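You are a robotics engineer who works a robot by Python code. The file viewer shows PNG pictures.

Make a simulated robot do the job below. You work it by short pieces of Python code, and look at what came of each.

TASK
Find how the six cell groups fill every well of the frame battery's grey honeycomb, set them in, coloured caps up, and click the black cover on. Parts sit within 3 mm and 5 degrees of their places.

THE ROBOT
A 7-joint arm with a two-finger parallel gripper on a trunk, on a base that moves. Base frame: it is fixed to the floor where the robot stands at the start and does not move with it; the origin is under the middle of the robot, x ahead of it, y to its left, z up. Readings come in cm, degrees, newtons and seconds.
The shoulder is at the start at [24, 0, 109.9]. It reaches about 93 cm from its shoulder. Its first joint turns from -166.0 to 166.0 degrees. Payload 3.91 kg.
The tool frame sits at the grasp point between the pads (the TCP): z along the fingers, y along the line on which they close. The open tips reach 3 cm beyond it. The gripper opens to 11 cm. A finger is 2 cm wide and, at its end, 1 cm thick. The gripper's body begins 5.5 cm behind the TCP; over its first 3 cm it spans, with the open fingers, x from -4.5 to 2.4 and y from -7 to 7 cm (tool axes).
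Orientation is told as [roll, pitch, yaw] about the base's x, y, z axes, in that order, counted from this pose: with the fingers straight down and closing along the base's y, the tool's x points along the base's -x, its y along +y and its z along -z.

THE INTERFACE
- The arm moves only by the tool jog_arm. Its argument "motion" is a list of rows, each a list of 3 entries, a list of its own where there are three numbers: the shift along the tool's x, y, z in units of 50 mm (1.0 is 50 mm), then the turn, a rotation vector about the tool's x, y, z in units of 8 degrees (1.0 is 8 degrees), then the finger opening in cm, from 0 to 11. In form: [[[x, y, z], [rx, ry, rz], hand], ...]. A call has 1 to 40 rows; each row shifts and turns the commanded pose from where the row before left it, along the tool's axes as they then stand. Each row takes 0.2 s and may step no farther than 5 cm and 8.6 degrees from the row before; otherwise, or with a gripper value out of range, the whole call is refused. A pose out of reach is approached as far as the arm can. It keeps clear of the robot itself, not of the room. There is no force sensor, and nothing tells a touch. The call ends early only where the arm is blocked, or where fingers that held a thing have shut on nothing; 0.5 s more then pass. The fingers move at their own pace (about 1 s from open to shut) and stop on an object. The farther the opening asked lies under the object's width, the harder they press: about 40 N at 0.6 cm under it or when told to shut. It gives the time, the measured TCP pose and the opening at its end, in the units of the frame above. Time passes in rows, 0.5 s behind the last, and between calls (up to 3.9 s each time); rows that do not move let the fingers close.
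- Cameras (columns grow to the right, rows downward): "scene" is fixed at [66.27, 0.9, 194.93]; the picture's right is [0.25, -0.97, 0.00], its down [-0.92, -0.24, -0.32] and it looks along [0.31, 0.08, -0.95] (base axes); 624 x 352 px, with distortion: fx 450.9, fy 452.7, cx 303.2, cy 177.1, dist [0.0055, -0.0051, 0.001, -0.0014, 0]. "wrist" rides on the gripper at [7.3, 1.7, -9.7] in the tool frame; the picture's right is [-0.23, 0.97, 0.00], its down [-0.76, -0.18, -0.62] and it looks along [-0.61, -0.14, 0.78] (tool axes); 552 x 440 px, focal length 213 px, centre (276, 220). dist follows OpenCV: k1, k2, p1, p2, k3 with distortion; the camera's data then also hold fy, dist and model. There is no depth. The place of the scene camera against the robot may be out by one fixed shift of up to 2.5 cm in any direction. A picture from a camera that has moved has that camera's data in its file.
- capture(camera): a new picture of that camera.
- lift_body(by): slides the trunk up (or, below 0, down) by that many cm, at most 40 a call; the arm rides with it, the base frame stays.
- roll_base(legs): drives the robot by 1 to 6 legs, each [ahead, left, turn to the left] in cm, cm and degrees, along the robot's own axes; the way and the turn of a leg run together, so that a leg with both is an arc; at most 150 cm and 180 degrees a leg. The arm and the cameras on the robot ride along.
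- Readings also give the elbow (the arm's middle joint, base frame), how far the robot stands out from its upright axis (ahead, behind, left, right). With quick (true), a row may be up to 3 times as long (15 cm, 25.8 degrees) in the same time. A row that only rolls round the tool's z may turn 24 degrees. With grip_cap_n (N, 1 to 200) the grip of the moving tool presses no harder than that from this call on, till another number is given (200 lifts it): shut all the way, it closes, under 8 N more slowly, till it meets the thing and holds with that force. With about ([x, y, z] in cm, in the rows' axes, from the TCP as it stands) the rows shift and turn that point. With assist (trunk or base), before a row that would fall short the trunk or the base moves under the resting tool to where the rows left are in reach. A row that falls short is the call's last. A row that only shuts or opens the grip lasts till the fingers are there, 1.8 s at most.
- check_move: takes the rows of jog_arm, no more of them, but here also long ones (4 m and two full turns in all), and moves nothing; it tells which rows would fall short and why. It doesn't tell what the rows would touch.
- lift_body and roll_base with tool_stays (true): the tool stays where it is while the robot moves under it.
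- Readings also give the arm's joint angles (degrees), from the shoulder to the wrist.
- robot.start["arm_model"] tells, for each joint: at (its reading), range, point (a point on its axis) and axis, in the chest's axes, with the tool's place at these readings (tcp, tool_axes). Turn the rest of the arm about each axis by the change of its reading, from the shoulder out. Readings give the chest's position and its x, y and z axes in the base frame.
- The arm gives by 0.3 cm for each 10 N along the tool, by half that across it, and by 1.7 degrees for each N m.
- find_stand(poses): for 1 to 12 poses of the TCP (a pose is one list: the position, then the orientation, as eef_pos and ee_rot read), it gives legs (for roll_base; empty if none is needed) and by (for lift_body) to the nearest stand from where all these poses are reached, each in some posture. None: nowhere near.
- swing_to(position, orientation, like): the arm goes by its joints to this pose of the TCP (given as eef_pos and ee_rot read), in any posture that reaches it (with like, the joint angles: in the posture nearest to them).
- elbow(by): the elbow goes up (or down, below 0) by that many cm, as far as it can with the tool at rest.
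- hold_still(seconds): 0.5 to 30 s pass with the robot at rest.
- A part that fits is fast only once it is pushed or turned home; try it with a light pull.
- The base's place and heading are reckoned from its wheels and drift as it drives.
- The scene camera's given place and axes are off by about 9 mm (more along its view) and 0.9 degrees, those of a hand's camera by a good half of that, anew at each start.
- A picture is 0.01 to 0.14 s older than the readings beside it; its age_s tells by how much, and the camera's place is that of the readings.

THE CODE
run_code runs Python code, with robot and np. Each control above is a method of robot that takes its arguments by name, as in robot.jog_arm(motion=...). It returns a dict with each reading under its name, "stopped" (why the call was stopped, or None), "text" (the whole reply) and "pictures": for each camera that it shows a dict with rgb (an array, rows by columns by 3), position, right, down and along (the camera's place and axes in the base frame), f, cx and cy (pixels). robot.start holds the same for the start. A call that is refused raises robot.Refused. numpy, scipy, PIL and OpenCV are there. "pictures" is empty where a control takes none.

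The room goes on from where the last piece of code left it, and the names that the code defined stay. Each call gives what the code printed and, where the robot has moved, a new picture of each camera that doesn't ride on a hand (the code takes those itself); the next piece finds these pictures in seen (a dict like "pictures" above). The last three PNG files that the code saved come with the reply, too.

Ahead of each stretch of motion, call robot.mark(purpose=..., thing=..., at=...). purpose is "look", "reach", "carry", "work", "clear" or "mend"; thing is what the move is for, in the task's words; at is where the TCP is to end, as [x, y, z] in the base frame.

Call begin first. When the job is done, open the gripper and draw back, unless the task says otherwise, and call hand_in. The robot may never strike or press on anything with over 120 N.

Request:
begin()

```text
The code runs in /workdir/runs/start0.
time_s: 0.0
eef_pos: [49.91, 32.6, 111.86]
ee_rot: [0.0, 0.0, 0.0]
finger_gap: 11.02
joint angles: [-107.1, 100.7, 63.0, 109.6, -110.3, -111.0, -9.0]
elbow: [17.04, 34.58, 118.38]
trunk travel left (down, up): [-61.4, 6.8]
robot x, y, heading: [-0.43, -0.02, 0.3]
stands out: [54.5, 34.0, 41.5, 34.0]
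chest position: [14.07, -0.06, 109.99]
chest axes: [[1.0, 0.0, 0.0], [0.0, 1.0, 0.0], [0.0, 0.0, 1.0]]
at 0 s; pictures: scene
```

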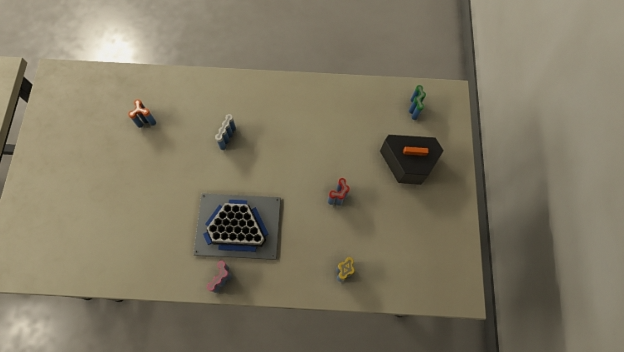

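```python
import cv2
from PIL import Image
s=robot.start
for k,v in s.items():
    if k!='pictures': print(k,v)
for c,p in s['pictures'].items():
    print(c,{k:v for k,v in p.items() if k!='rgb'})
p=s['pictures']['scene']
Image.fromarray(p['rgb']).resize((624*3,352*3),Image.LANCZOS).save('scene0.png')
w=robot.capture(camera='wrist')
print(w['text'])
pw=w['pictures']['wrist']
print({k:v for k,v in pw.items() if k!='rgb'})
Image.fromarray(pw['rgb']).resize((552*2,440*2),Image.LANCZOS).save('w0.png')
```

```text
stopped None
text time_s: 0.0
eef_pos: [49.91, 32.6, 111.86]
ee_rot: [0.0, 0.0, 0.0]
finger_gap: 11.02
joint angles: [-107.1, 100.7, 63.0, 109.6, -110.3, -111.0, -9.0]
elbow: [17.04, 34.58, 118.38]
trunk travel left (down, up): [-61.4, 6.8]
robot x, y, heading: [-0.43, -0.02, 0.3]
stands out: [54.5, 34.0, 41.5, 34.0]
chest position: [14.07, -0.06, 109.99]
chest axes: [[1.0, 0.0, 0.0], [0.0, 1.0, 0.0], [0.0, 0.0, 1.0]]
time_s 0.0
eef_pos [49.91, 32.6, 111.86]
ee_rot [0.0, 0.0, 0.0]
finger_gap 11.02
joint angles [-107.1, 100.7, 63.0, 109.6, -110.3, -111.0, -9.0]
elbow [17.04, 34.58, 118.38]
trunk travel left (down, up) [-61.4, 6.8]
robot x, y, heading [-0.43, -0.02, 0.3]
stands out [54.5, 34.0, 41.5, 34.0]
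chest position [14.07, -0.06, 109.99]
chest axes [[1.0, 0.0, 0.0], [0.0, 1.0, 0.0], [0.0, 0.0, 1.0]]
arm_model {'at': [-107.05, 100.67, 63.0, 109.64, -110.33, -110.97, -8.96], 'range': [[-164.0, 164.0], [-66.0, 124.0], [-147.0, 147.0], [2.0, 147.0], [-164.0, 164.0], [-115.0, 115.0], [-172.0, 172.0]], 'point': [[10.0, 0.0, 10.0], [10.0, 0.0, 0.0], [6.89, 10.15, 2.0], [2.72, 34.46, 8.24], [13.42, 36.12, 13.51], [36.0, 32.56, 22.27], [36.0, 32.56, 15.27]], 'axis': [[0.0, 0.0, -1.0], [0.956, 0.2933, 0.0], [-0.2882, 0.9395, 0.1851], [0.3857, 0.2909, -0.8756], [0.9223, -0.1454, 0.358], [-0.1557, -0.9878, 0.0], [0.0, 0.0, -1.0]], 'slides': [False, False, False, False, False, False, False], 'tcp': [36.0, 32.56, 1.77], 'tool_axes': [[-1.0, -0.0001, 0.0], [-0.0001, 1.0, 0.0], [0.0, 0.0, -1.0]]}
scene {'position': array([ 66.27,   0.9 , 194.93]), 'right': array([ 0.2547, -0.967 ,  0.    ]), 'down': array([-0.9163, -0.2414, -0.3195]), 'along': array([ 0.309 ,  0.0814, -0.9476]), 'f': 450.9, 'cx': 303.2, 'cy': 177.1, 'fy': 452.7, 'dist': array([ 0.0055, -0.0051,  0.001 , -0.0014,  0.    ]), 'model': 'radial', 'age_s': 0.133}
wrist {'position': array([ 42.78,  34.31, 121.29]), 'right': array([ 2.279e-01,  9.737e-01, -6.000e-04]), 'down': array([ 0.7619, -0.178 ,  0.6227]), 'along': array([ 0.6062, -0.1424, -0.7824]), 'f': 213.2, 'cx': 276.0, 'cy': 220.0, 'age_s': 0.128}
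taken
{'position': array([ 42.78,  34.31, 121.29]), 'right': array([ 2.279e-01,  9.737e-01, -6.000e-04]), 'down': array([ 0.7619, -0.178 ,  0.6227]), 'along': array([ 0.6062, -0.1424, -0.7824]), 'f': 213.2, 'cx': 276.0, 'cy': 220.0, 'age_s': 0.128}
at 0 s; pictures: scene0.png, w0.png
```

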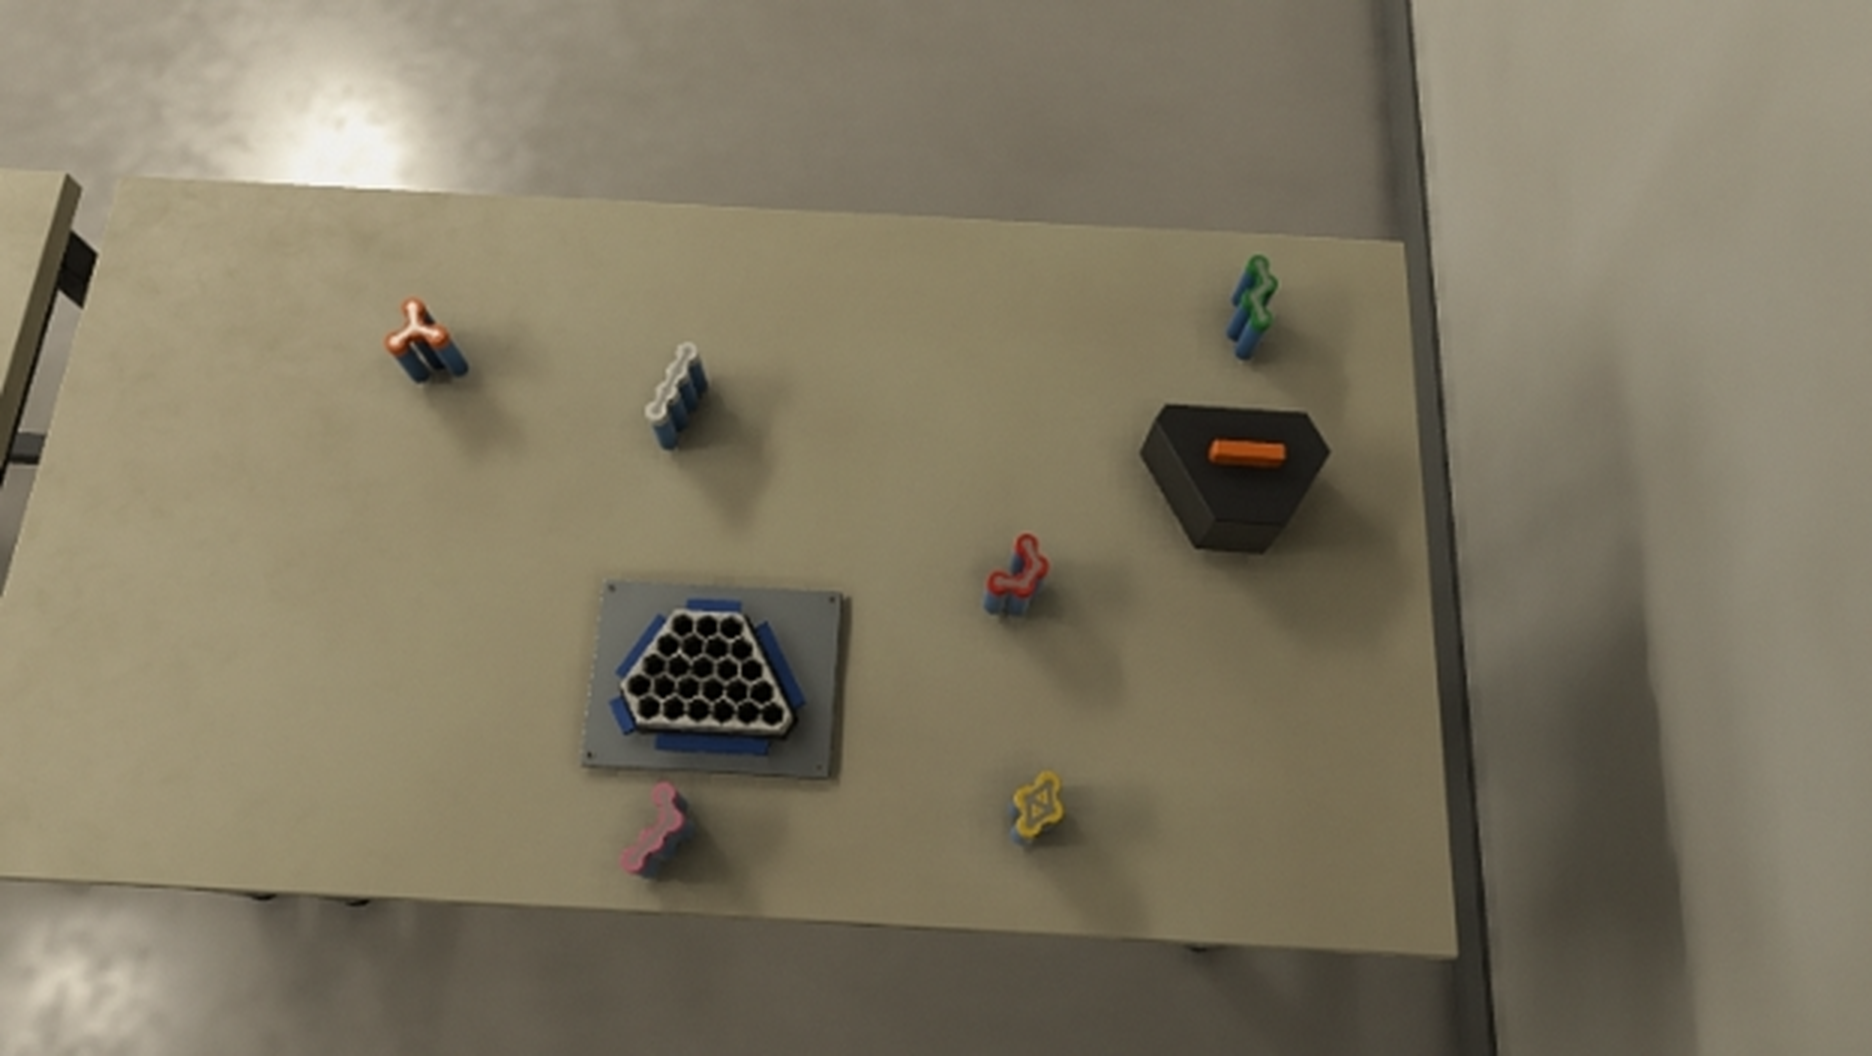

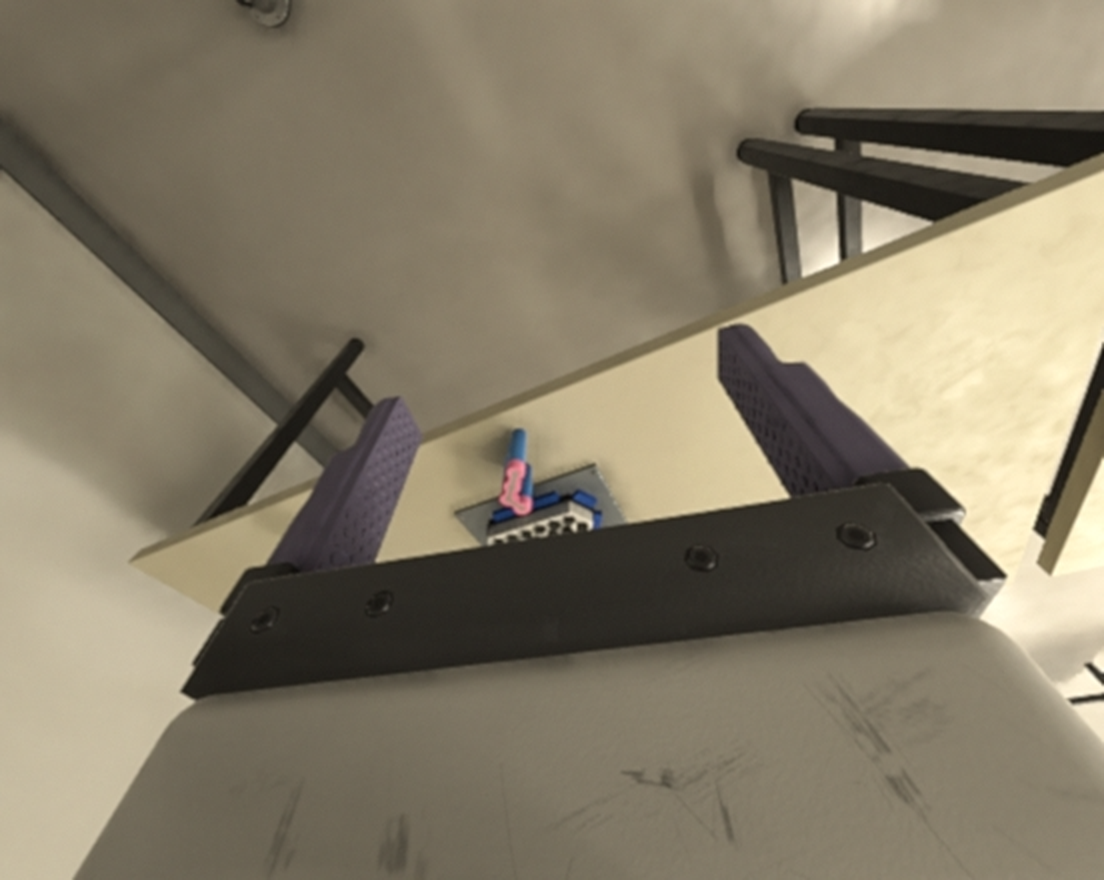

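```python
P0=robot.start['pictures']['scene']; W0=pw
def crop(p,x0,y0,x1,y1,s):
    im=p['rgb'] if isinstance(p,dict) else p
    return cv2.resize(im[y0:y1,x0:x1],None,fx=s,fy=s,interpolation=cv2.INTER_CUBIC)
cs={'orange':(142,113),'white':(226,132),'green':(418,102),'red':(339,192),'yellow':(346,269),'pink':(219,277)}
t=[crop(P0,x-25,y-25,x+25,y+25,10) for x,y in cs.values()]
Image.fromarray(np.vstack([np.hstack(t[:3]),np.hstack(t[3:])])).save('a.png')
Image.fromarray(crop(P0,185,185,295,270,10)).save('b.png')
Image.fromarray(crop(P0,370,120,460,200,10)).save('c.png')
```

```text
at 0 s; pictures: a.png, b.png, c.png
```

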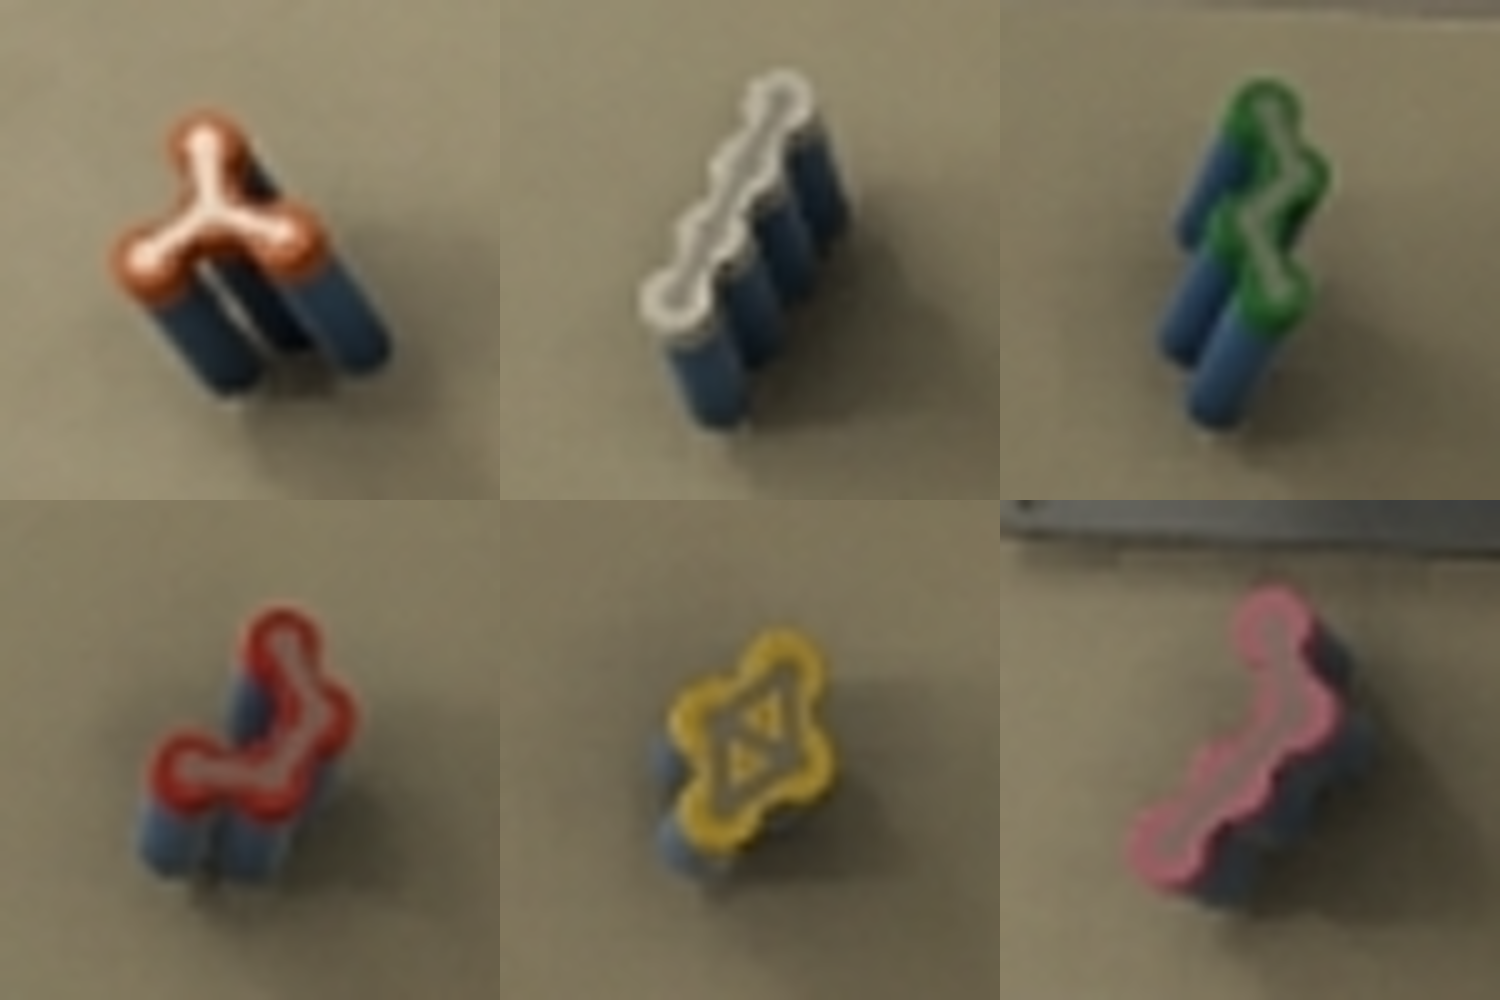

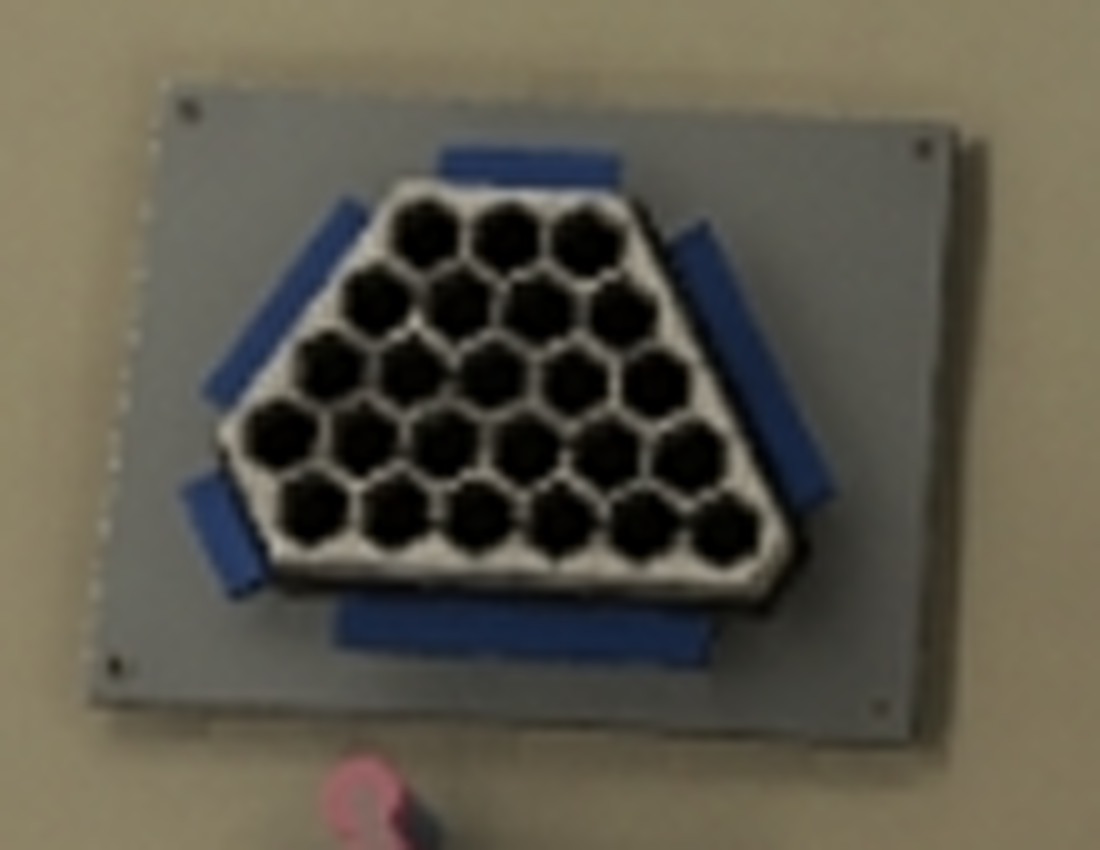

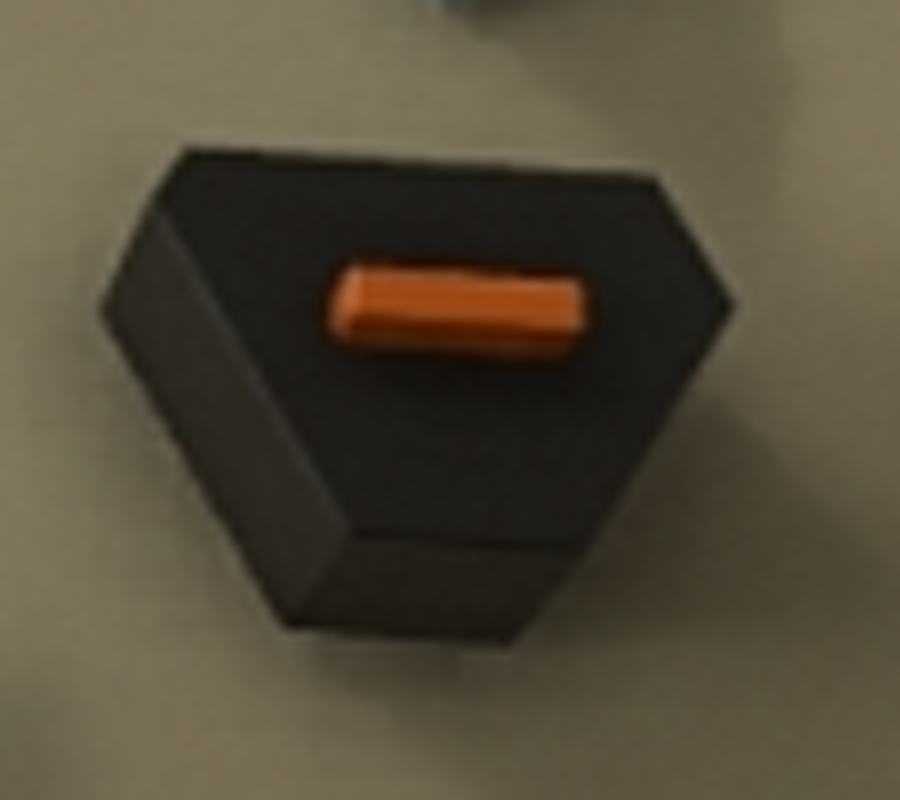

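```python
from scipy.spatial.transform import Rotation as Rot
from scipy.optimize import least_squares
np.set_printoptions(precision=2,suppress=True,linewidth=160)
def camR(p): return np.array([p['right'],p['down'],p['along']],float).T
def ray(p,u,v):
    fy=p.get('fy',p['f'])
    if 'dist' in p:
        K=np.array([[p['f'],0,p['cx']],[0,fy,p['cy']],[0,0,1]])
        x,y=cv2.undistortPoints(np.array([[[u,v]]],float),K,np.array(p['dist']))[0,0]
    else: x,y=(u-p['cx'])/p['f'],(v-p['cy'])/fy
    d=camR(p)@np.array([x,y,1.]); return np.array(p['position'],float),d/np.linalg.norm(d)
def onz(p,u,v,z):
    o,d=ray(p,u,v); return o+d*(z-o[2])/d[2]
def proj(p,X):
    X=np.atleast_2d(X); q=(X-np.array(p['position']))@camR(p)
    x=q[:,0]/q[:,2]; y=q[:,1]/q[:,2]
    if 'dist' in p:
        k1,k2,p1,p2,k3=p['dist']; r2=x*x+y*y; k=1+k1*r2+k2*r2*r2+k3*r2**3
        x,y=x*k+2*p1*x*y+p2*(r2+2*x*x), y*k+p1*(r2+2*y*y)+2*p2*x*y
    return np.c_[p['f']*x+p['cx'],p.get('fy',p['f'])*y+p['cy']]
def tri(obs):
    A=np.zeros((3,3));b=np.zeros(3);R=[]
    for p,u,v in obs:
        o,d=ray(p,u,v);M=np.eye(3)-np.outer(d,d);A+=M;b+=M@o;R.append((M,o))
    X=np.linalg.solve(A,b); return X,[round(np.linalg.norm(M@(X-o)),2) for M,o in R]
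Image.fromarray(crop(W0,215,200,325,285,10)).save('a.png')
def unc(x,y,x0,y0,s): return ((x+.5)/s-.5+x0,(y+.5)/s-.5+y0)
print(tri([(P0,*unc(88,703,185,185,10)),(W0,297.5,232)]))
print(tri([(P0,*unc(912,738,185,185,10)),(W0,227,256)]))
```

```text
(array([76.29, 31.49, 83.94]), [np.float64(0.13), np.float64(0.13)])
(array([80.8 , 11.9 , 83.34]), [np.float64(0.3), np.float64(0.3)])
at 0 s; pictures: a.png
```

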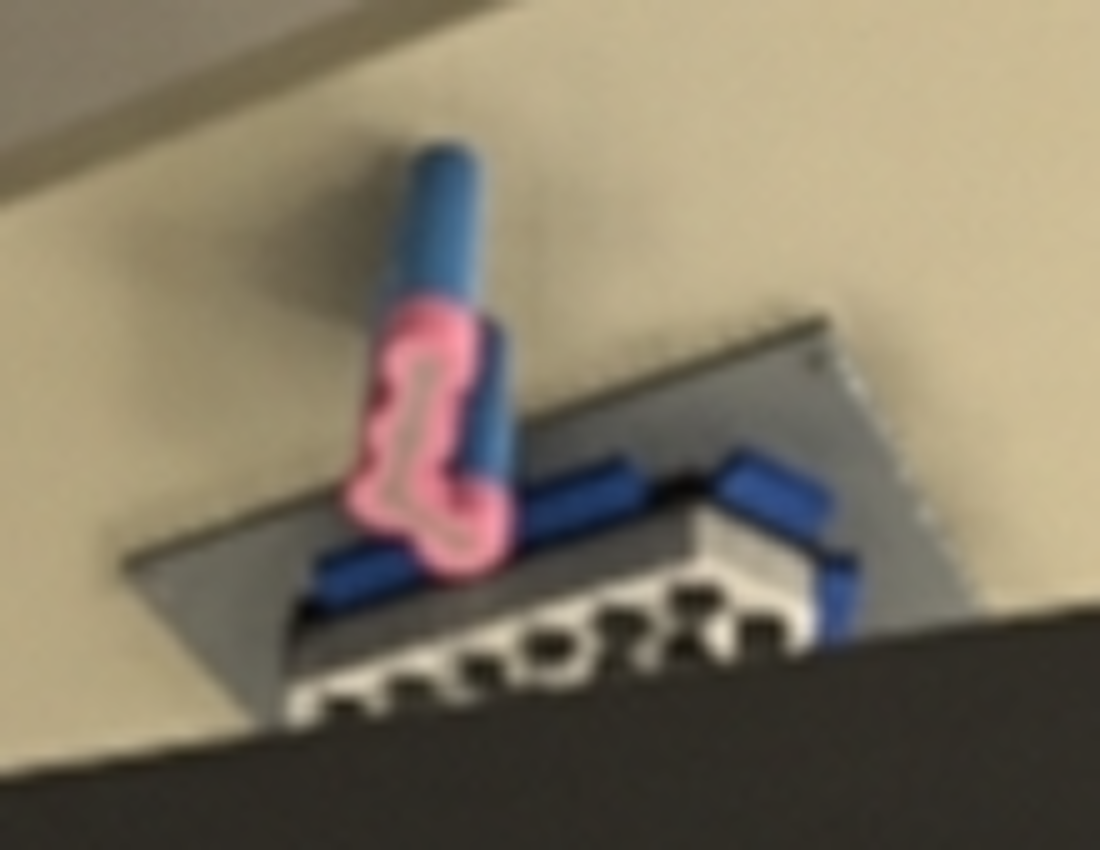

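```python
print('pinktop',tri([(P0,*unc(272,133,219-25,277-25,10)),(W0,*unc(463,541,215,200,10))]))
print('pinktop',tri([(P0,*unc(168,350,219-25,277-25,10)),(W0,*unc(428,362,215,200,10))]))
print('well',tri([(P0,*unc(312,509,185,185,10)),(W0,*unc(695,600,215,200,10))]))
print('well',tri([(P0,*unc(724,528,185,185,10)),(W0,*unc(335,712,215,200,10))]))
capspx={'orange':[(210,211),(204,143),(146,260),(287,236)],
'white':[(175,297),(211,230),(246,165),(281,101)],
'green':[(280,290),(250,225),(297,172),(266,108)],
'red':[(187,267),(270,274),(319,213),(285,141)],
'yellow':[(220,309),(208,216),(296,259),(286,167)],
'pink':[(168,350),(235,281),(301,212),(272,125)]}
G0={}
for n,l in capspx.items():
    cx,cy=cs[n]
    G0[n]=np.array([onz(P0,*unc(x,y,cx-25,cy-25,10),90) for x,y in l])
    print(n,G0[n][:,:2].tolist().__repr__() if 0 else G0[n][:,:2].round(2).tolist(), np.linalg.norm(np.diff(G0[n],axis=0),axis=1))
wellpx={(0,0):(312,509),(5,0):(724,528),(-1,1):(280,435),(4,1):(689,455),(-1,4):(425,234),(1,4):(586,241),(2,0):(476,516),(1,2):(492,375),(3,2):(655,382),(-1,2):(329,366)}
ks=list(wellpx); Wp=np.array([onz(P0,*unc(*wellpx[k],185,185,10),87) for k in ks])
def ax2xy(q,r): return np.array([q+r/2,r*np.sqrt(3)/2])
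def simfit(A,B):
    a=A[:,0]+1j*A[:,1]; b=B[:,0]+1j*B[:,1]
    m=np.vdot(a-a.mean(),b-b.mean())/np.vdot(a-a.mean(),a-a.mean()); t=b.mean()-m*a.mean()
    return abs(m),np.degrees(np.angle(m)),np.array([t.real,t.imag]),np.abs(m*a+t-b)
print(simfit(np.array([ax2xy(*k) for k in ks]),Wp))
for n,(u,v) in {'tl':(120,178),'tr':(1403,241),'br':(1456,956),'bl':(0,876)}.items(): print(n,onz(P0,u/3,v/3,83))
for x,y in [(188,150),(655,178),(736,305),(580,550),(352,530),(157,207)]: print(onz(P0,*unc(x,y,370,120,10),91))
print(onz(P0,*unc(287,625,370,120,10),83))
```

```text
pinktop (array([75.26, 23.1 , 89.84]), [np.float64(0.24), np.float64(0.24)])
pinktop (array([70.05, 23.85, 89.85]), [np.float64(0.24), np.float64(0.24)])
well (array([81.84, 27.02, 86.76]), [np.float64(0.13), np.float64(0.13)])
well (array([83.93, 17.21, 86.77]), [np.float64(0.12), np.float64(0.12)])
orange [[107.59, 56.02], [109.38, 56.89], [105.86, 57.09], [107.42, 53.84]] [1.99 3.53 3.61]
white [[105.51, 33.52], [107.51, 33.21], [109.46, 32.91], [111.41, 32.6]] [2.02 1.98 1.97]
green [[127.14, -14.58], [128.8, -13.5], [130.65, -14.41], [132.3, -13.3]] [1.98 2.06 2.  ]
red [[98.3, 2.05], [98.64, 0.06], [100.45, -0.74], [102.03, 0.48]] [2.02 1.98 2.  ]
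yellow [[80.14, -4.77], [82.11, -4.02], [81.68, -6.2], [83.66, -5.51]] [2.11 2.22 2.1 ]
pink [[69.91, 23.62], [71.75, 22.63], [73.6, 21.65], [75.3, 22.91]] [2.08 2.09 2.11]
(np.float64(1.9966461824665902), np.float64(-78.11748765246149), array([81.78, 26.84]), array([0.04, 0.01, 0.01, 0.01, 0.02, 0.01, 0.03, 0.01, 0.03, 0.03]))
tl [117.92  92.38  83.  ]
tr [142.42 -27.12  83.  ]
br [ 79.71 -40.21  83.  ]
bl [56.19 73.57 83.  ]
[116.49  -8.01  91.  ]
[118.73 -19.49  91.  ]
[115.86 -22.    91.  ]
[108.53 -19.33  91.  ]
[107.61 -13.86  91.  ]
[114.77  -7.56  91.  ]
[107.78 -13.83  83.  ]
at 0 s; pictures: none, as the robot has not moved
```

```python
import itertools
def lattice(pts):
    z=pts[:,0]+1j*pts[:,1]; u=(z[1]-z[0])/abs(z[1]-z[0])
    w=(z-z[0])/u/2.05
    r=np.round(w.imag/(np.sqrt(3)/2)); q=np.round(w.real-r/2)
    return [(int(a),int(b)) for a,b in zip(q,r)]
SH={n:lattice(G0[n]) for n in G0}
POSE0={}
for n in SH:
    s_,a,t,e=simfit(np.array([ax2xy(*k) for k in SH[n]]),G0[n]); POSE0[n]=(t,a); print(n,SH[n],round(s_,3),round(a,1),t,e)
WELLS=[(q,0) for q in range(6)]+[(q,1) for q in range(-1,5)]+[(q,2) for q in range(-1,4)]+[(q,3) for q in range(-1,3)]+[(q,4) for q in range(-1,2)]
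def rot(c,k):
    q,r=c
    for _ in range(k%6): q,r=-r,q+r
    return q,r
PL={}
for n in SH:
    L={}
    for k in range(6):
        for w_ in WELLS:
            c=[(rot(x,k)[0]+w_[0],rot(x,k)[1]+w_[1]) for x in SH[n]]
            if all(x in WELLS for x in c): L.setdefault(frozenset(c),[]).append((k,c))
    PL[n]=L
sols=[]
def rec(left,free,cur):
    if not left: sols.append(dict(cur)); return
    c=min(free)
    for n in left:
        for f in PL[n]:
            if c in f and f<=free: rec([m for m in left if m!=n],free-f,cur+[(n,f)])
rec(list(SH),frozenset(WELLS),[])
print(len(sols))
for s_ in sols:
    for r in range(4,-1,-1):
        row=[w_ for w_ in WELLS if w_[1]==r]
        print(' '*(2*row[0][0]+r+1)+' '.join([n[0].upper() for w_ in row for n in s_ if w_ in s_[n]]))
    print({n:[round((-78.1+60*k-POSE0[n][1]+180)%360-180) for k,c in PL[n][s_[n]]] for n in s_})
```

```text
orange [(0, 0), (1, 0), (-1, 1), (0, -1)] 2.07 26.5 [107.56  55.96] [0.06 0.03 0.03 0.05]
white [(0, 0), (1, 0), (2, 0), (3, 0)] 1.987 -8.9 [105.53  33.52] [0.01 0.02 0.01 0.01]
green [(0, 0), (1, 0), (2, -1), (3, -1)] 2.019 33.1 [127.13 -14.59] [0.01 0.02 0.03 0.01]
red [(0, 0), (1, 0), (1, 1), (0, 2)] 2.007 -82.6 [98.33  2.03] [0.04 0.05 0.02 0.02]
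yellow [(0, 0), (1, 0), (1, -1), (2, -1)] 2.112 18.2 [80.11 -4.75] [0.04 0.07 0.04 0.03]
pink [(0, 0), (1, 0), (2, 0), (2, 1)] 2.069 -26.7 [69.9  23.58] [0.04 0.02 0.07 0.06]
1
   Y Y W
  Y Y O W
 R O O P W
R G G O P W
 R R G G P P
{'red': [-115], 'yellow': [-36, 144], 'green': [-111, 69], 'orange': [-45, 75, -165], 'white': [51, -129], 'pink': [-111]}
at 0 s; pictures: none, as the robot has not moved
```

```python
SOL={n:PL[n][sols[0][n]] for n in SH}
CELL={n:np.array([2*ax2xy(*c) for c in SOL[n][0][1]]) for n in SH}
rc=0.95
def rectdist(P,a0,a1,l0,l1):
    return np.hypot(np.maximum(0,np.maximum(a0-P[:,0],P[:,0]-a1)),np.maximum(0,np.maximum(l0-P[:,1],P[:,1]-l1)))
def grips(n):
    out=[]
    for th in range(0,180,2):
        c,s_=np.cos(np.radians(th)),np.sin(np.radians(th)); M=np.array([[c,-s_],[s_,c]])
        Q={m:CELL[m]@M for m in CELL}; P=Q[n]; com=P.mean(0)
        for s in np.arange(P[:,1].min()-.7,P[:,1].max()+.71,0.05):
            ins=np.where(abs(P[:,1]-s)<=0.7)[0]
            if not len(ins): continue
            i=ins[np.argmax(P[ins,0])]; j=ins[np.argmin(P[ins,0])]
            a=P[i]+[rc,0]; b=P[j]-[rc,0]; d=(a-b)/np.linalg.norm(a-b)
            fa=abs(np.degrees(np.arctan2(d[1],d[0])))
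            if fa>16: continue
            off=abs(d[0]*(com-b)[1]-d[1]*(com-b)[0])
            cl={m:min(rectdist(Q[m],a[0],a[0]+1.5,s-1,s+1).min(),rectdist(Q[m],b[0]-1.5,b[0],s-1,s+1).min())-rc for m in CELL if m!=n}
            own=min(rectdist(np.delete(P,i,0),a[0],a[0]+2,s-1,s+1).min(),rectdist(np.delete(P,j,0),b[0]-2,b[0],s-1,s+1).min())-rc
            if own<0.1: continue
            out.append(dict(th=th,s=round(s-(a[1]+b[1])/2,2),i=int(i),j=int(j),fa=round(fa),off=round(off,2),w=round(a[0]-b[0],2),own=round(own,2),cl=cl))
    return out
GR={n:grips(n) for n in SH}
from functools import lru_cache
@lru_cache(None)
def best(n,before):
    b=(99,None)
    for g in GR[n]:
        c=min([g['cl'][m] for m in before]+[1])
        if c<0.18: continue
        cost=g['off']+g['fa']/25+abs(g['s'])*.5+3*max(0,.35-c)+3*max(0,.35-g['own'])
        if cost<b[0]: b=(cost,{**{k:float(v) for k,v in g.items() if k!='cl'},'c':round(float(c),2)})
    if n=='white' and not ({'pink','orange'}&before): b=(0,'cross')
    return b
res=[]
for o in itertools.permutations(SH):
    res.append((sum(best(n,frozenset(o[:i]))[0]**2 for i,n in enumerate(o)),o))
res.sort()
for c,o in res[:14]: print(round(c,2),o)
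for o in [res[0][1],('white','pink','orange','yellow','green','red')]:
    for i,n in enumerate(o): print(n,SOL[n][0][1],best(n,frozenset(o[:i])))
    print()
TN=np.array([np.cos(np.radians(11.7)),np.sin(np.radians(11.7))]); TT=np.array([-TN[1],TN[0]])
nt=lambda X:(round(X[:2]@TN,1),round(X[:2]@TT,1))
for u,v in [(1380,5),(1470,1050),(262,895),(357,900),(1198,947)]: print(nt(onz(P0,u/3,v/3,0)))
```

```text
8.96 ('orange', 'yellow', 'white', 'pink', 'green', 'red')
8.96 ('yellow', 'orange', 'white', 'pink', 'green', 'red')
10.14 ('white', 'pink', 'orange', 'yellow', 'green', 'red')
10.14 ('white', 'pink', 'orange', 'green', 'yellow', 'red')
10.23 ('orange', 'white', 'pink', 'green', 'yellow', 'red')
10.23 ('orange', 'white', 'pink', 'yellow', 'green', 'red')
10.23 ('orange', 'white', 'yellow', 'pink', 'green', 'red')
10.23 ('white', 'orange', 'pink', 'green', 'yellow', 'red')
10.23 ('white', 'orange', 'pink', 'yellow', 'green', 'red')
10.23 ('white', 'orange', 'yellow', 'pink', 'green', 'red')
10.81 ('orange', 'green', 'yellow', 'red', 'white', 'pink')
10.81 ('orange', 'green', 'yellow', 'white', 'pink', 'red')
10.81 ('orange', 'green', 'yellow', 'white', 'red', 'pink')
10.81 ('orange', 'yellow', 'green', 'red', 'white', 'pink')
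orange [(1, 2), (1, 3), (0, 2), (2, 1)] (np.float64(1.0), {'th': 30.0, 's': 0.0, 'i': 1.0, 'j': 2.0, 'fa': 0.0, 'off': 1.0, 'w': 5.36, 'own': 1.73, 'c': 1.0})
yellow [(-1, 3), (-1, 4), (0, 3), (0, 4)] (np.float64(0.0), {'th': 30.0, 's': -0.0, 'i': 3.0, 'j': 0.0, 'fa': 0.0, 'off': 0.0, 'w': 5.36, 'own': 1.73, 'c': 0.43})
white [(4, 1), (3, 2), (2, 3), (1, 4)] (np.float64(0.25), {'th': 112.0, 's': -0.02, 'i': 3.0, 'j': 0.0, 'fa': 6.0, 'off': 0.0, 'w': 7.84, 'own': 1.98, 'c': 0.35})
pink [(2, 2), (3, 1), (4, 0), (5, 0)] (np.float64(1.6), {'th': 0.0, 's': -0.6, 'i': 3.0, 'j': 2.0, 'fa': 0.0, 'off': 1.3, 'w': 3.9, 'own': 0.38, 'c': 0.49})
green [(0, 1), (1, 1), (2, 0), (3, 0)] (np.float64(2.0), {'th': 122.0, 's': 0.68, 'i': 0.0, 'j': 0.0, 'fa': 0.0, 'off': 1.66, 'w': 1.9, 'own': 0.36, 'c': 0.49})
red [(-1, 2), (-1, 1), (0, 0), (1, 0)] (np.float64(1.155), {'th': 120.0, 's': 0.57, 'i': 1.0, 'j': 2.0, 'fa': 0.0, 'off': 0.87, 'w': 3.9, 'own': 0.35, 'c': 1.0})

white [(4, 1), (3, 2), (2, 3), (1, 4)] (0, 'cross')
pink [(2, 2), (3, 1), (4, 0), (5, 0)] (np.float64(0.58), {'th': 142.0, 's': 0.02, 'i': 0.0, 'j': 3.0, 'fa': 2.0, 'off': 0.49, 'w': 7.18, 'own': 1.6, 'c': 0.37})
orange [(1, 2), (1, 3), (0, 2), (2, 1)] (np.float64(1.7716103970820791), {'th': 128.0, 's': 0.02, 'i': 2.0, 'j': 3.0, 'fa': 14.0, 'off': 0.99, 'w': 5.11, 'own': 1.23, 'c': 0.28})
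yellow [(-1, 3), (-1, 4), (0, 3), (0, 4)] (np.float64(1.155), {'th': 60.0, 's': 0.57, 'i': 1.0, 'j': 0.0, 'fa': 0.0, 'off': 0.87, 'w': 3.9, 'own': 0.35, 'c': 0.35})
green [(0, 1), (1, 1), (2, 0), (3, 0)] (np.float64(2.0), {'th': 122.0, 's': 0.68, 'i': 0.0, 'j': 0.0, 'fa': 0.0, 'off': 1.66, 'w': 1.9, 'own': 0.36, 'c': 0.49})
red [(-1, 2), (-1, 1), (0, 0), (1, 0)] (np.float64(1.155), {'th': 120.0, 's': 0.57, 'i': 1.0, 'j': 2.0, 'fa': 0.0, 'off': 0.87, 'w': 3.9, 'own': 0.35, 'c': 1.0})

(np.float64(231.9), np.float64(-86.2))
(np.float64(61.5), np.float64(-88.4))
(np.float64(72.9), np.float64(78.0))
(np.float64(72.9), np.float64(64.7))
(np.float64(72.8), np.float64(-52.0))
at 0 s; pictures: none, as the robot has not moved
```

```python
R0=np.diag([-1.,1,-1])
def Rof(e): return Rot.from_euler('xyz',e,degrees=True).as_matrix()@R0
ST={'r':robot.start}
def show(r):
    ST['r']=r
    print({k:r[k] for k in ['time_s','eef_pos','ee_rot','finger_gap','joint angles','elbow','stopped'] if k in r})
def cur(): return np.r_[ST['r']['eef_pos'],ST['r']['ee_rot']].astype(float)
def mkpath(start,wps,blend=4,v=4.2,w=7.8,ramp=2.0):
    W=[np.array(start,float)]+[np.array(x,float) for x in wps]
    bl=blend if hasattr(blend,'__len__') else [blend]*len(W)
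    pts=[W[0]]
    for i in range(1,len(W)-1):
        a,b,c=W[i-1:i+2]; la=np.linalg.norm((b-a)[:3])+1e-6; lc=np.linalg.norm((c-b)[:3])+1e-6
        p=b+(a-b)*min(.5,bl[i-1]/la); q=b+(c-b)*min(.5,bl[i-1]/lc)
        for t in np.linspace(0,1,15): pts.append((1-t)**2*p+2*t*(1-t)*b+t*t*q)
    pts.append(W[-1]); pts=np.array(pts); d=np.diff(pts,axis=0)
    m=np.maximum(np.linalg.norm(d[:,:3],axis=1)/v,np.linalg.norm(d[:,3:6],axis=1)/w)+1e-9
    S=np.r_[0,np.cumsum(m)]; L=S[-1]
    rp=min(ramp,max(L,.5)); N=int(np.ceil(L+rp))
    tt=np.linspace(0,N,N*40+1); vel=np.minimum(1,np.minimum(tt,N-tt)/rp); ss=np.r_[0,np.cumsum((vel[1:]+vel[:-1])/2)]; ss=ss/ss[-1]*L
    return np.array([[np.interp(s,S,pts[:,k]) for k in range(6)] for s in ss[::40]])
def rowsof(P,h0,h1=None):
    rows=[]; N=len(P)-1
    for i in range(N):
        Ra,Rb=Rof(P[i,3:]),Rof(P[i+1,3:])
        h=h0 if (h1 is None or i<N//3) else h1
        rows.append([(Ra.T@(P[i+1,:3]-P[i,:3])/5).tolist(),(np.degrees(Rot.from_matrix(Ra.T@Rb).as_rotvec())/8).tolist(),float(h)])
    return rows
tgt=27*TN+22*TT; print(tgt)
d=tgt-np.array([-0.43,-0.02])
h=np.radians(11.7)
tcp=tgt+np.array([[np.cos(h),-np.sin(h)],[np.sin(h),np.cos(h)]])@np.array([50.5,32.4])
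a=np.radians(0.3+11.4/2); leg=np.array([[np.cos(a),np.sin(a)],[-np.sin(a),np.cos(a)]])@d
robot.mark(purpose='reach',thing='orange cell group',at=[float(tcp[0]),float(tcp[1]),111.9])
r=robot.roll_base(legs=[[float(leg[0]),float(leg[1]),11.4]]); print(r['text']); ST['r']=r
LOG=[dict(tag='start',p=W0,pose=np.r_[robot.start['eef_pos'],robot.start['ee_rot']],gap=11.02)]
def snap(tag,save=True):
    p=robot.capture(camera='wrist')['pictures']['wrist']
    LOG.append(dict(tag=tag,p=p,pose=cur(),gap=ST['r']['finger_gap']))
    if save: Image.fromarray(cv2.resize(p['rgb'][:300],None,fx=3,fy=3,interpolation=cv2.INTER_CUBIC)).save(f'w{len(LOG)-1}.png')
    print('snap',len(LOG)-1,tag); return p
p=snap('standA')
```

```text
[21.98 27.02]
time_s: 2.8
eef_pos: [64.17, 68.52, 111.71]
ee_rot: [0.0, 0.0, 11.6]
finger_gap: 11.02
joint angles: [-107.1, 100.7, 63.0, 109.6, -110.3, -111.0, -9.0]
elbow: [31.05, 63.68, 118.31]
trunk travel left (down, up): [-61.4, 6.8]
robot x, y, heading: [21.72, 26.67, 12.0]
stands out: [54.5, 34.0, 41.5, 34.0]
chest position: [35.57, 29.35, 109.96]
chest axes: [[0.9795, 0.2015, -0.0002], [-0.2015, 0.9795, -0.0002], [0.0002, 0.0003, 1.0]]
snap 1 standA
at 3 s; pictures: scene, w1.png
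```

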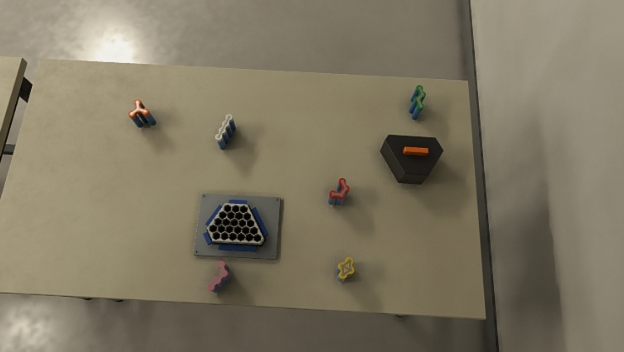

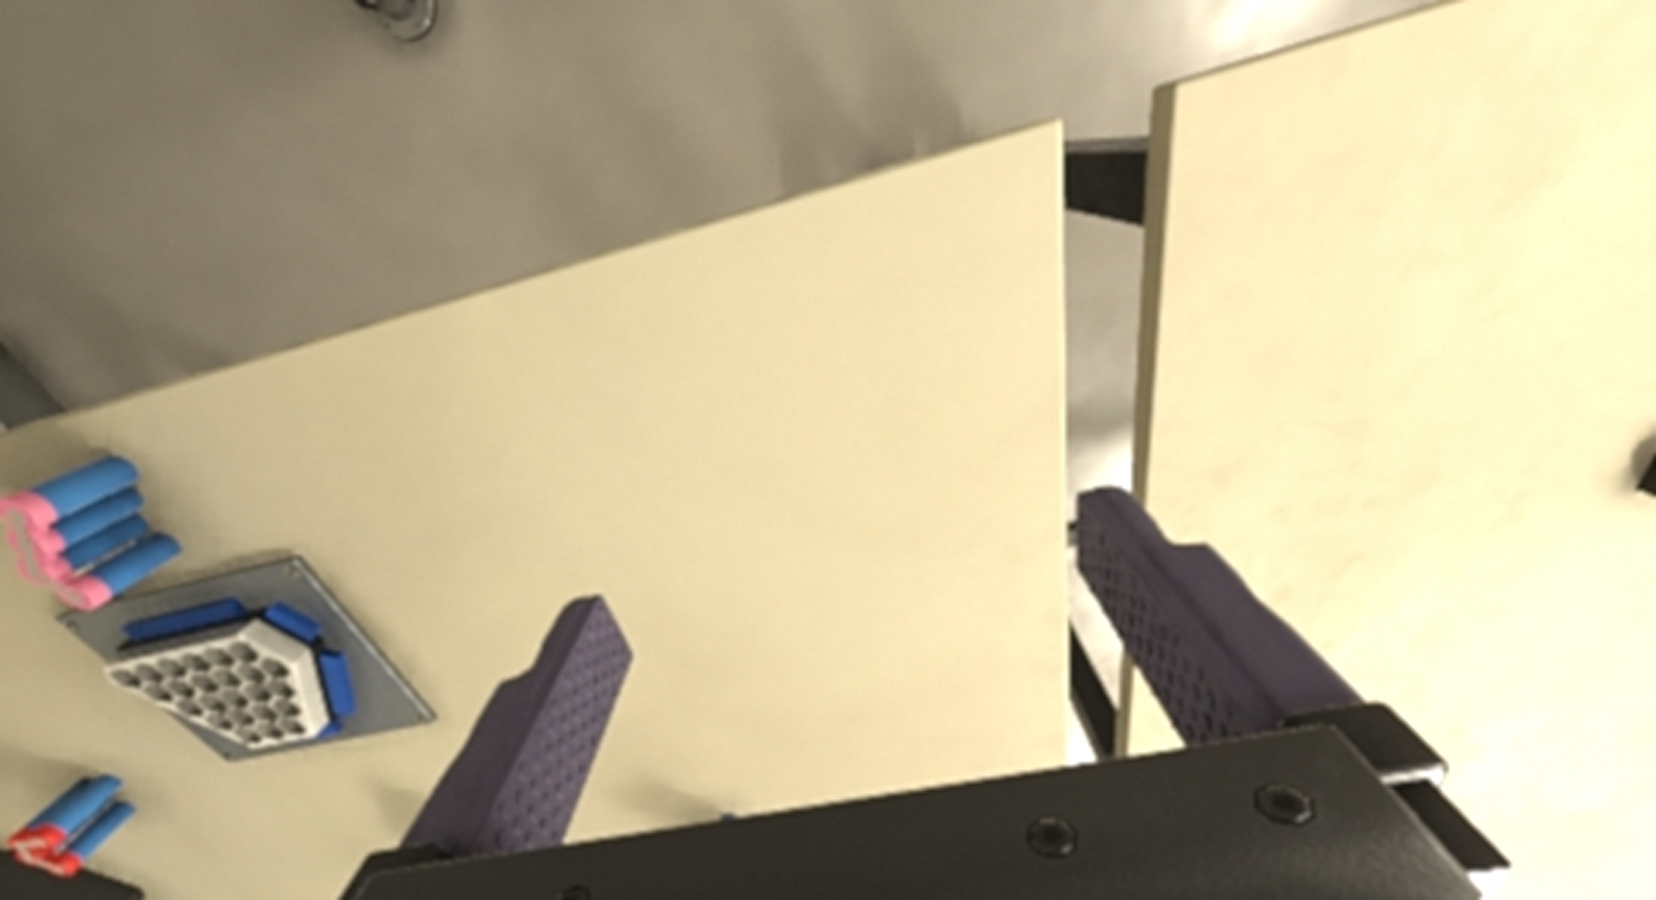

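```python
def toolcam(L):
    R=Rof(L['pose'][3:]); p=L['p']
    return R.T@(np.array(p['position'])-L['pose'][:3]), R.T@camR(p)
for L in LOG:
    t_,R_=toolcam(L); print(t_.round(3).tolist(),R_.T.round(4).tolist())
TC0,RC0=toolcam(LOG[0]); U,_,Vt=np.linalg.svd(RC0); RC0=U@Vt
def mkcam(t,R,f=213.2): return dict(position=t,right=R[:,0],down=R[:,1],along=R[:,2],f=f,cx=276.,cy=220.)
TCAM=mkcam(TC0,RC0)
def ony(p,u,v,y):
    o,d=ray(p,u,v); return o+d*(y-o[1])/d[1]
Image.fromarray(np.hstack([crop(p,130,180,230,300,7),crop(p,345,145,455,265,7)])).save('a.png')
for (u,v),y in [((600,597),-5.5),((633,655),-5.5),((560,845),-5.5),((1078,495),5.5),((1078,565),5.5),((1188,743),5.5)]:
    print(ony(TCAM,*unc(u,v,0,0,3),y))
def cellsof(n,t,a):
    c,s_=np.cos(np.radians(a)),np.sin(np.radians(a))
    return np.array([2*ax2xy(*k) for k in SH[n]])@np.array([[c,s_],[-s_,c]])+t
C=cellsof('orange',*POSE0['orange']); g=(C[2]+C[3])/2; print(C,g)
P=mkpath(cur(),[[*g,99,0,0,26.5]]); print(len(P))
print(robot.check_move(motion=rowsof(P,11,7.5))['text'])
```

```text
[7.13, 1.71, -9.43] [[-0.2279, 0.9737, 0.0006], [-0.7619, -0.178, -0.6227], [-0.6062, -0.1424, 0.7824]]
[7.151, 1.866, -9.68] [[-0.2271, 0.9739, -0.0003], [-0.7613, -0.1776, -0.6235], [-0.6073, -0.1414, 0.7817]]
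[ 0.3  -5.5   3.44]
[-1.56 -5.5   3.51]
[-1.59 -5.5  -2.22]
[0.47 5.5  3.22]
[-1.22  5.5   3.18]
[-1.14  5.5  -2.44]
[[107.56  55.96]
 [109.35  56.86]
 [105.89  57.06]
 [107.44  53.96]] [106.67  55.51]
15
every row is in reach
at 3 s; pictures: scene, a.png
```

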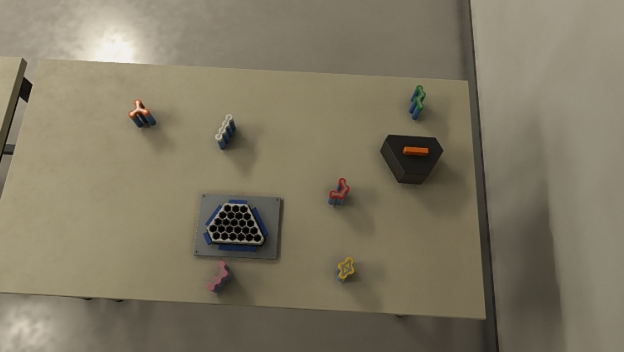

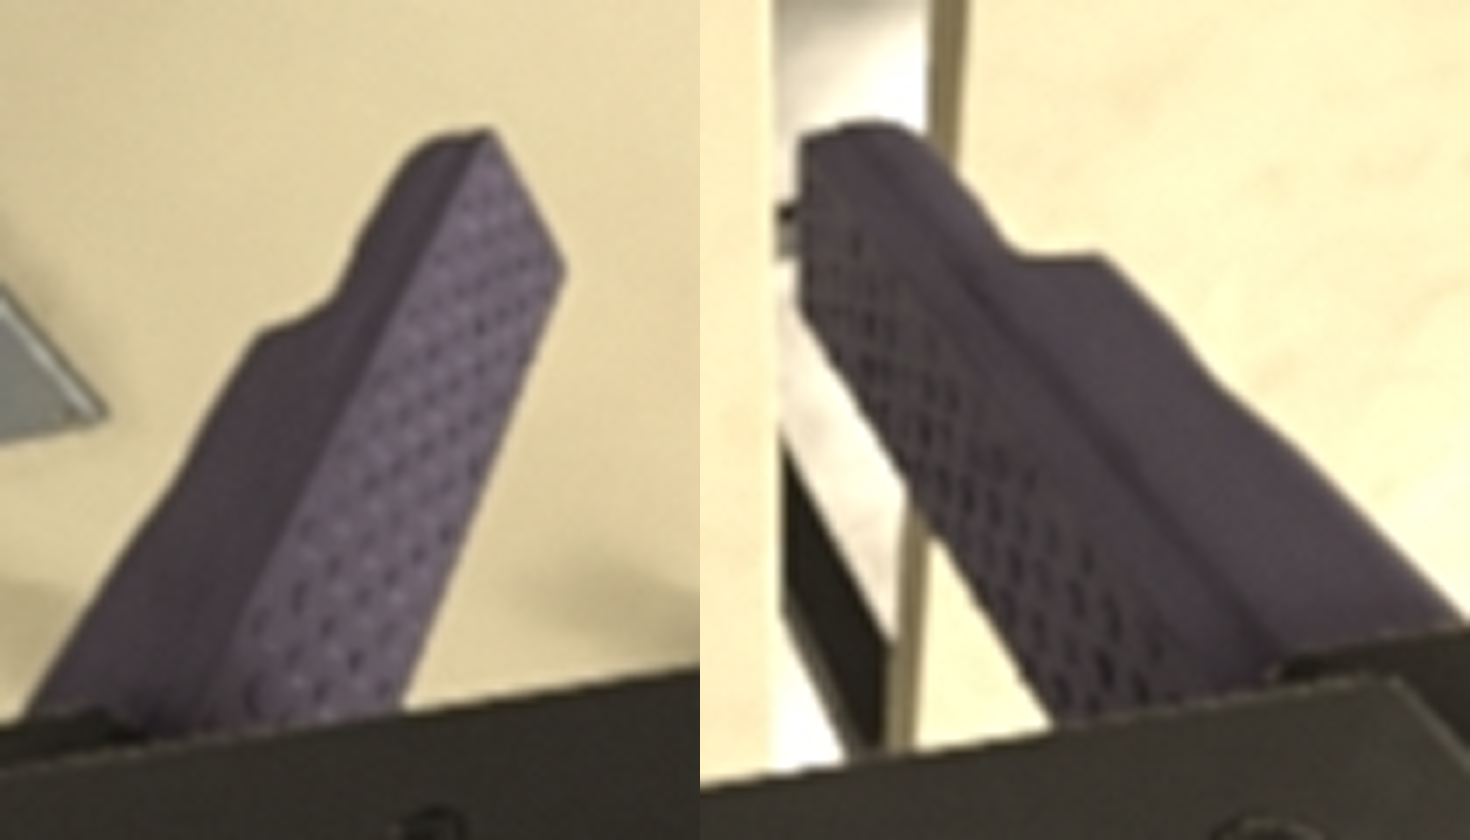

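```python
ST['cmd']=cur(); ST['hand']=11.0
def go(wps,hand=None,blend=4,v=4.2,w=7.8,ramp=2.0,check=False,**kw):
    P=mkpath(ST['cmd'],wps,blend,v,w,ramp); rows=rowsof(P,ST['hand'],hand)
    c=robot.check_move(motion=rows)['text']
    if check or 'every row' not in c: print(len(rows),c); return None
    r=robot.jog_arm(motion=rows,**kw); ST['cmd']=P[-1].copy()
    if hand is not None: ST['hand']=hand
    show(r); e=cur()-ST['cmd']; e[3:]=(e[3:]+180)%360-180; print('rows',len(rows),'err',e); return r
def snap(tag,save=True):
    p=robot.capture(camera='wrist')['pictures']['wrist']
    LOG.append(dict(tag=tag,p=p,pose=cur(),cmd=ST['cmd'].copy(),gap=ST['r']['finger_gap'],r={k:v for k,v in ST['r'].items() if k!='pictures'}))
    if save: Image.fromarray(cv2.resize(p['rgb'][:300],None,fx=3,fy=3,interpolation=cv2.INTER_CUBIC)).save(f'w{len(LOG)-1}.png')
    print('snap',len(LOG)-1,tag,'cam in cmd',Rof(ST['cmd'][3:]).T@(p['position']-ST['cmd'][:3])); return p
def mark(purpose,thing,at): robot.mark(purpose=purpose,thing=thing,at=[round(float(x),2) for x in at[:3]])
mark('reach','orange cell group',[*g,97.5])
r=go([[*g,97.5,0,0,26.5]],hand=7.5)
print(r['text'], list(r['pictures']))
p=snap('orange hover')
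```

```text
{'time_s': 6.0, 'eef_pos': [106.62, 55.64, 97.52], 'ee_rot': [0.0, 0.0, 26.4], 'finger_gap': 7.51, 'joint angles': [-38.9, 100.5, 94.5, 57.7, -101.3, -91.8, -33.4], 'elbow': [70.61, 56.61, 116.18], 'stopped': None}
rows 14 err [-0.05  0.13  0.02  0.    0.   -0.1 ]
time_s: 6.0
eef_pos: [106.62, 55.64, 97.52]
ee_rot: [0.0, 0.0, 26.4]
finger_gap: 7.51
joint angles: [-38.9, 100.5, 94.5, 57.7, -101.3, -91.8, -33.4]
elbow: [70.61, 56.61, 116.18]
joints allow a turn about the tool's z of: [200.0, -140.0]
trunk travel left (down, up): [-61.4, 6.8]
robot x, y, heading: [21.74, 26.7, 12.0]
stands out: [93.8, 34.0, 34.0, 34.0]
chest position: [35.57, 29.36, 109.95]
chest axes: [[0.9795, 0.2016, 0.0001], [-0.2016, 0.9795, 0.0], [-0.0001, 0.0, 1.0]] []
snap 2 orange hover cam in cmd [ 7.16  1.87 -9.79]
at 6 s; pictures: scene, w2.png
```

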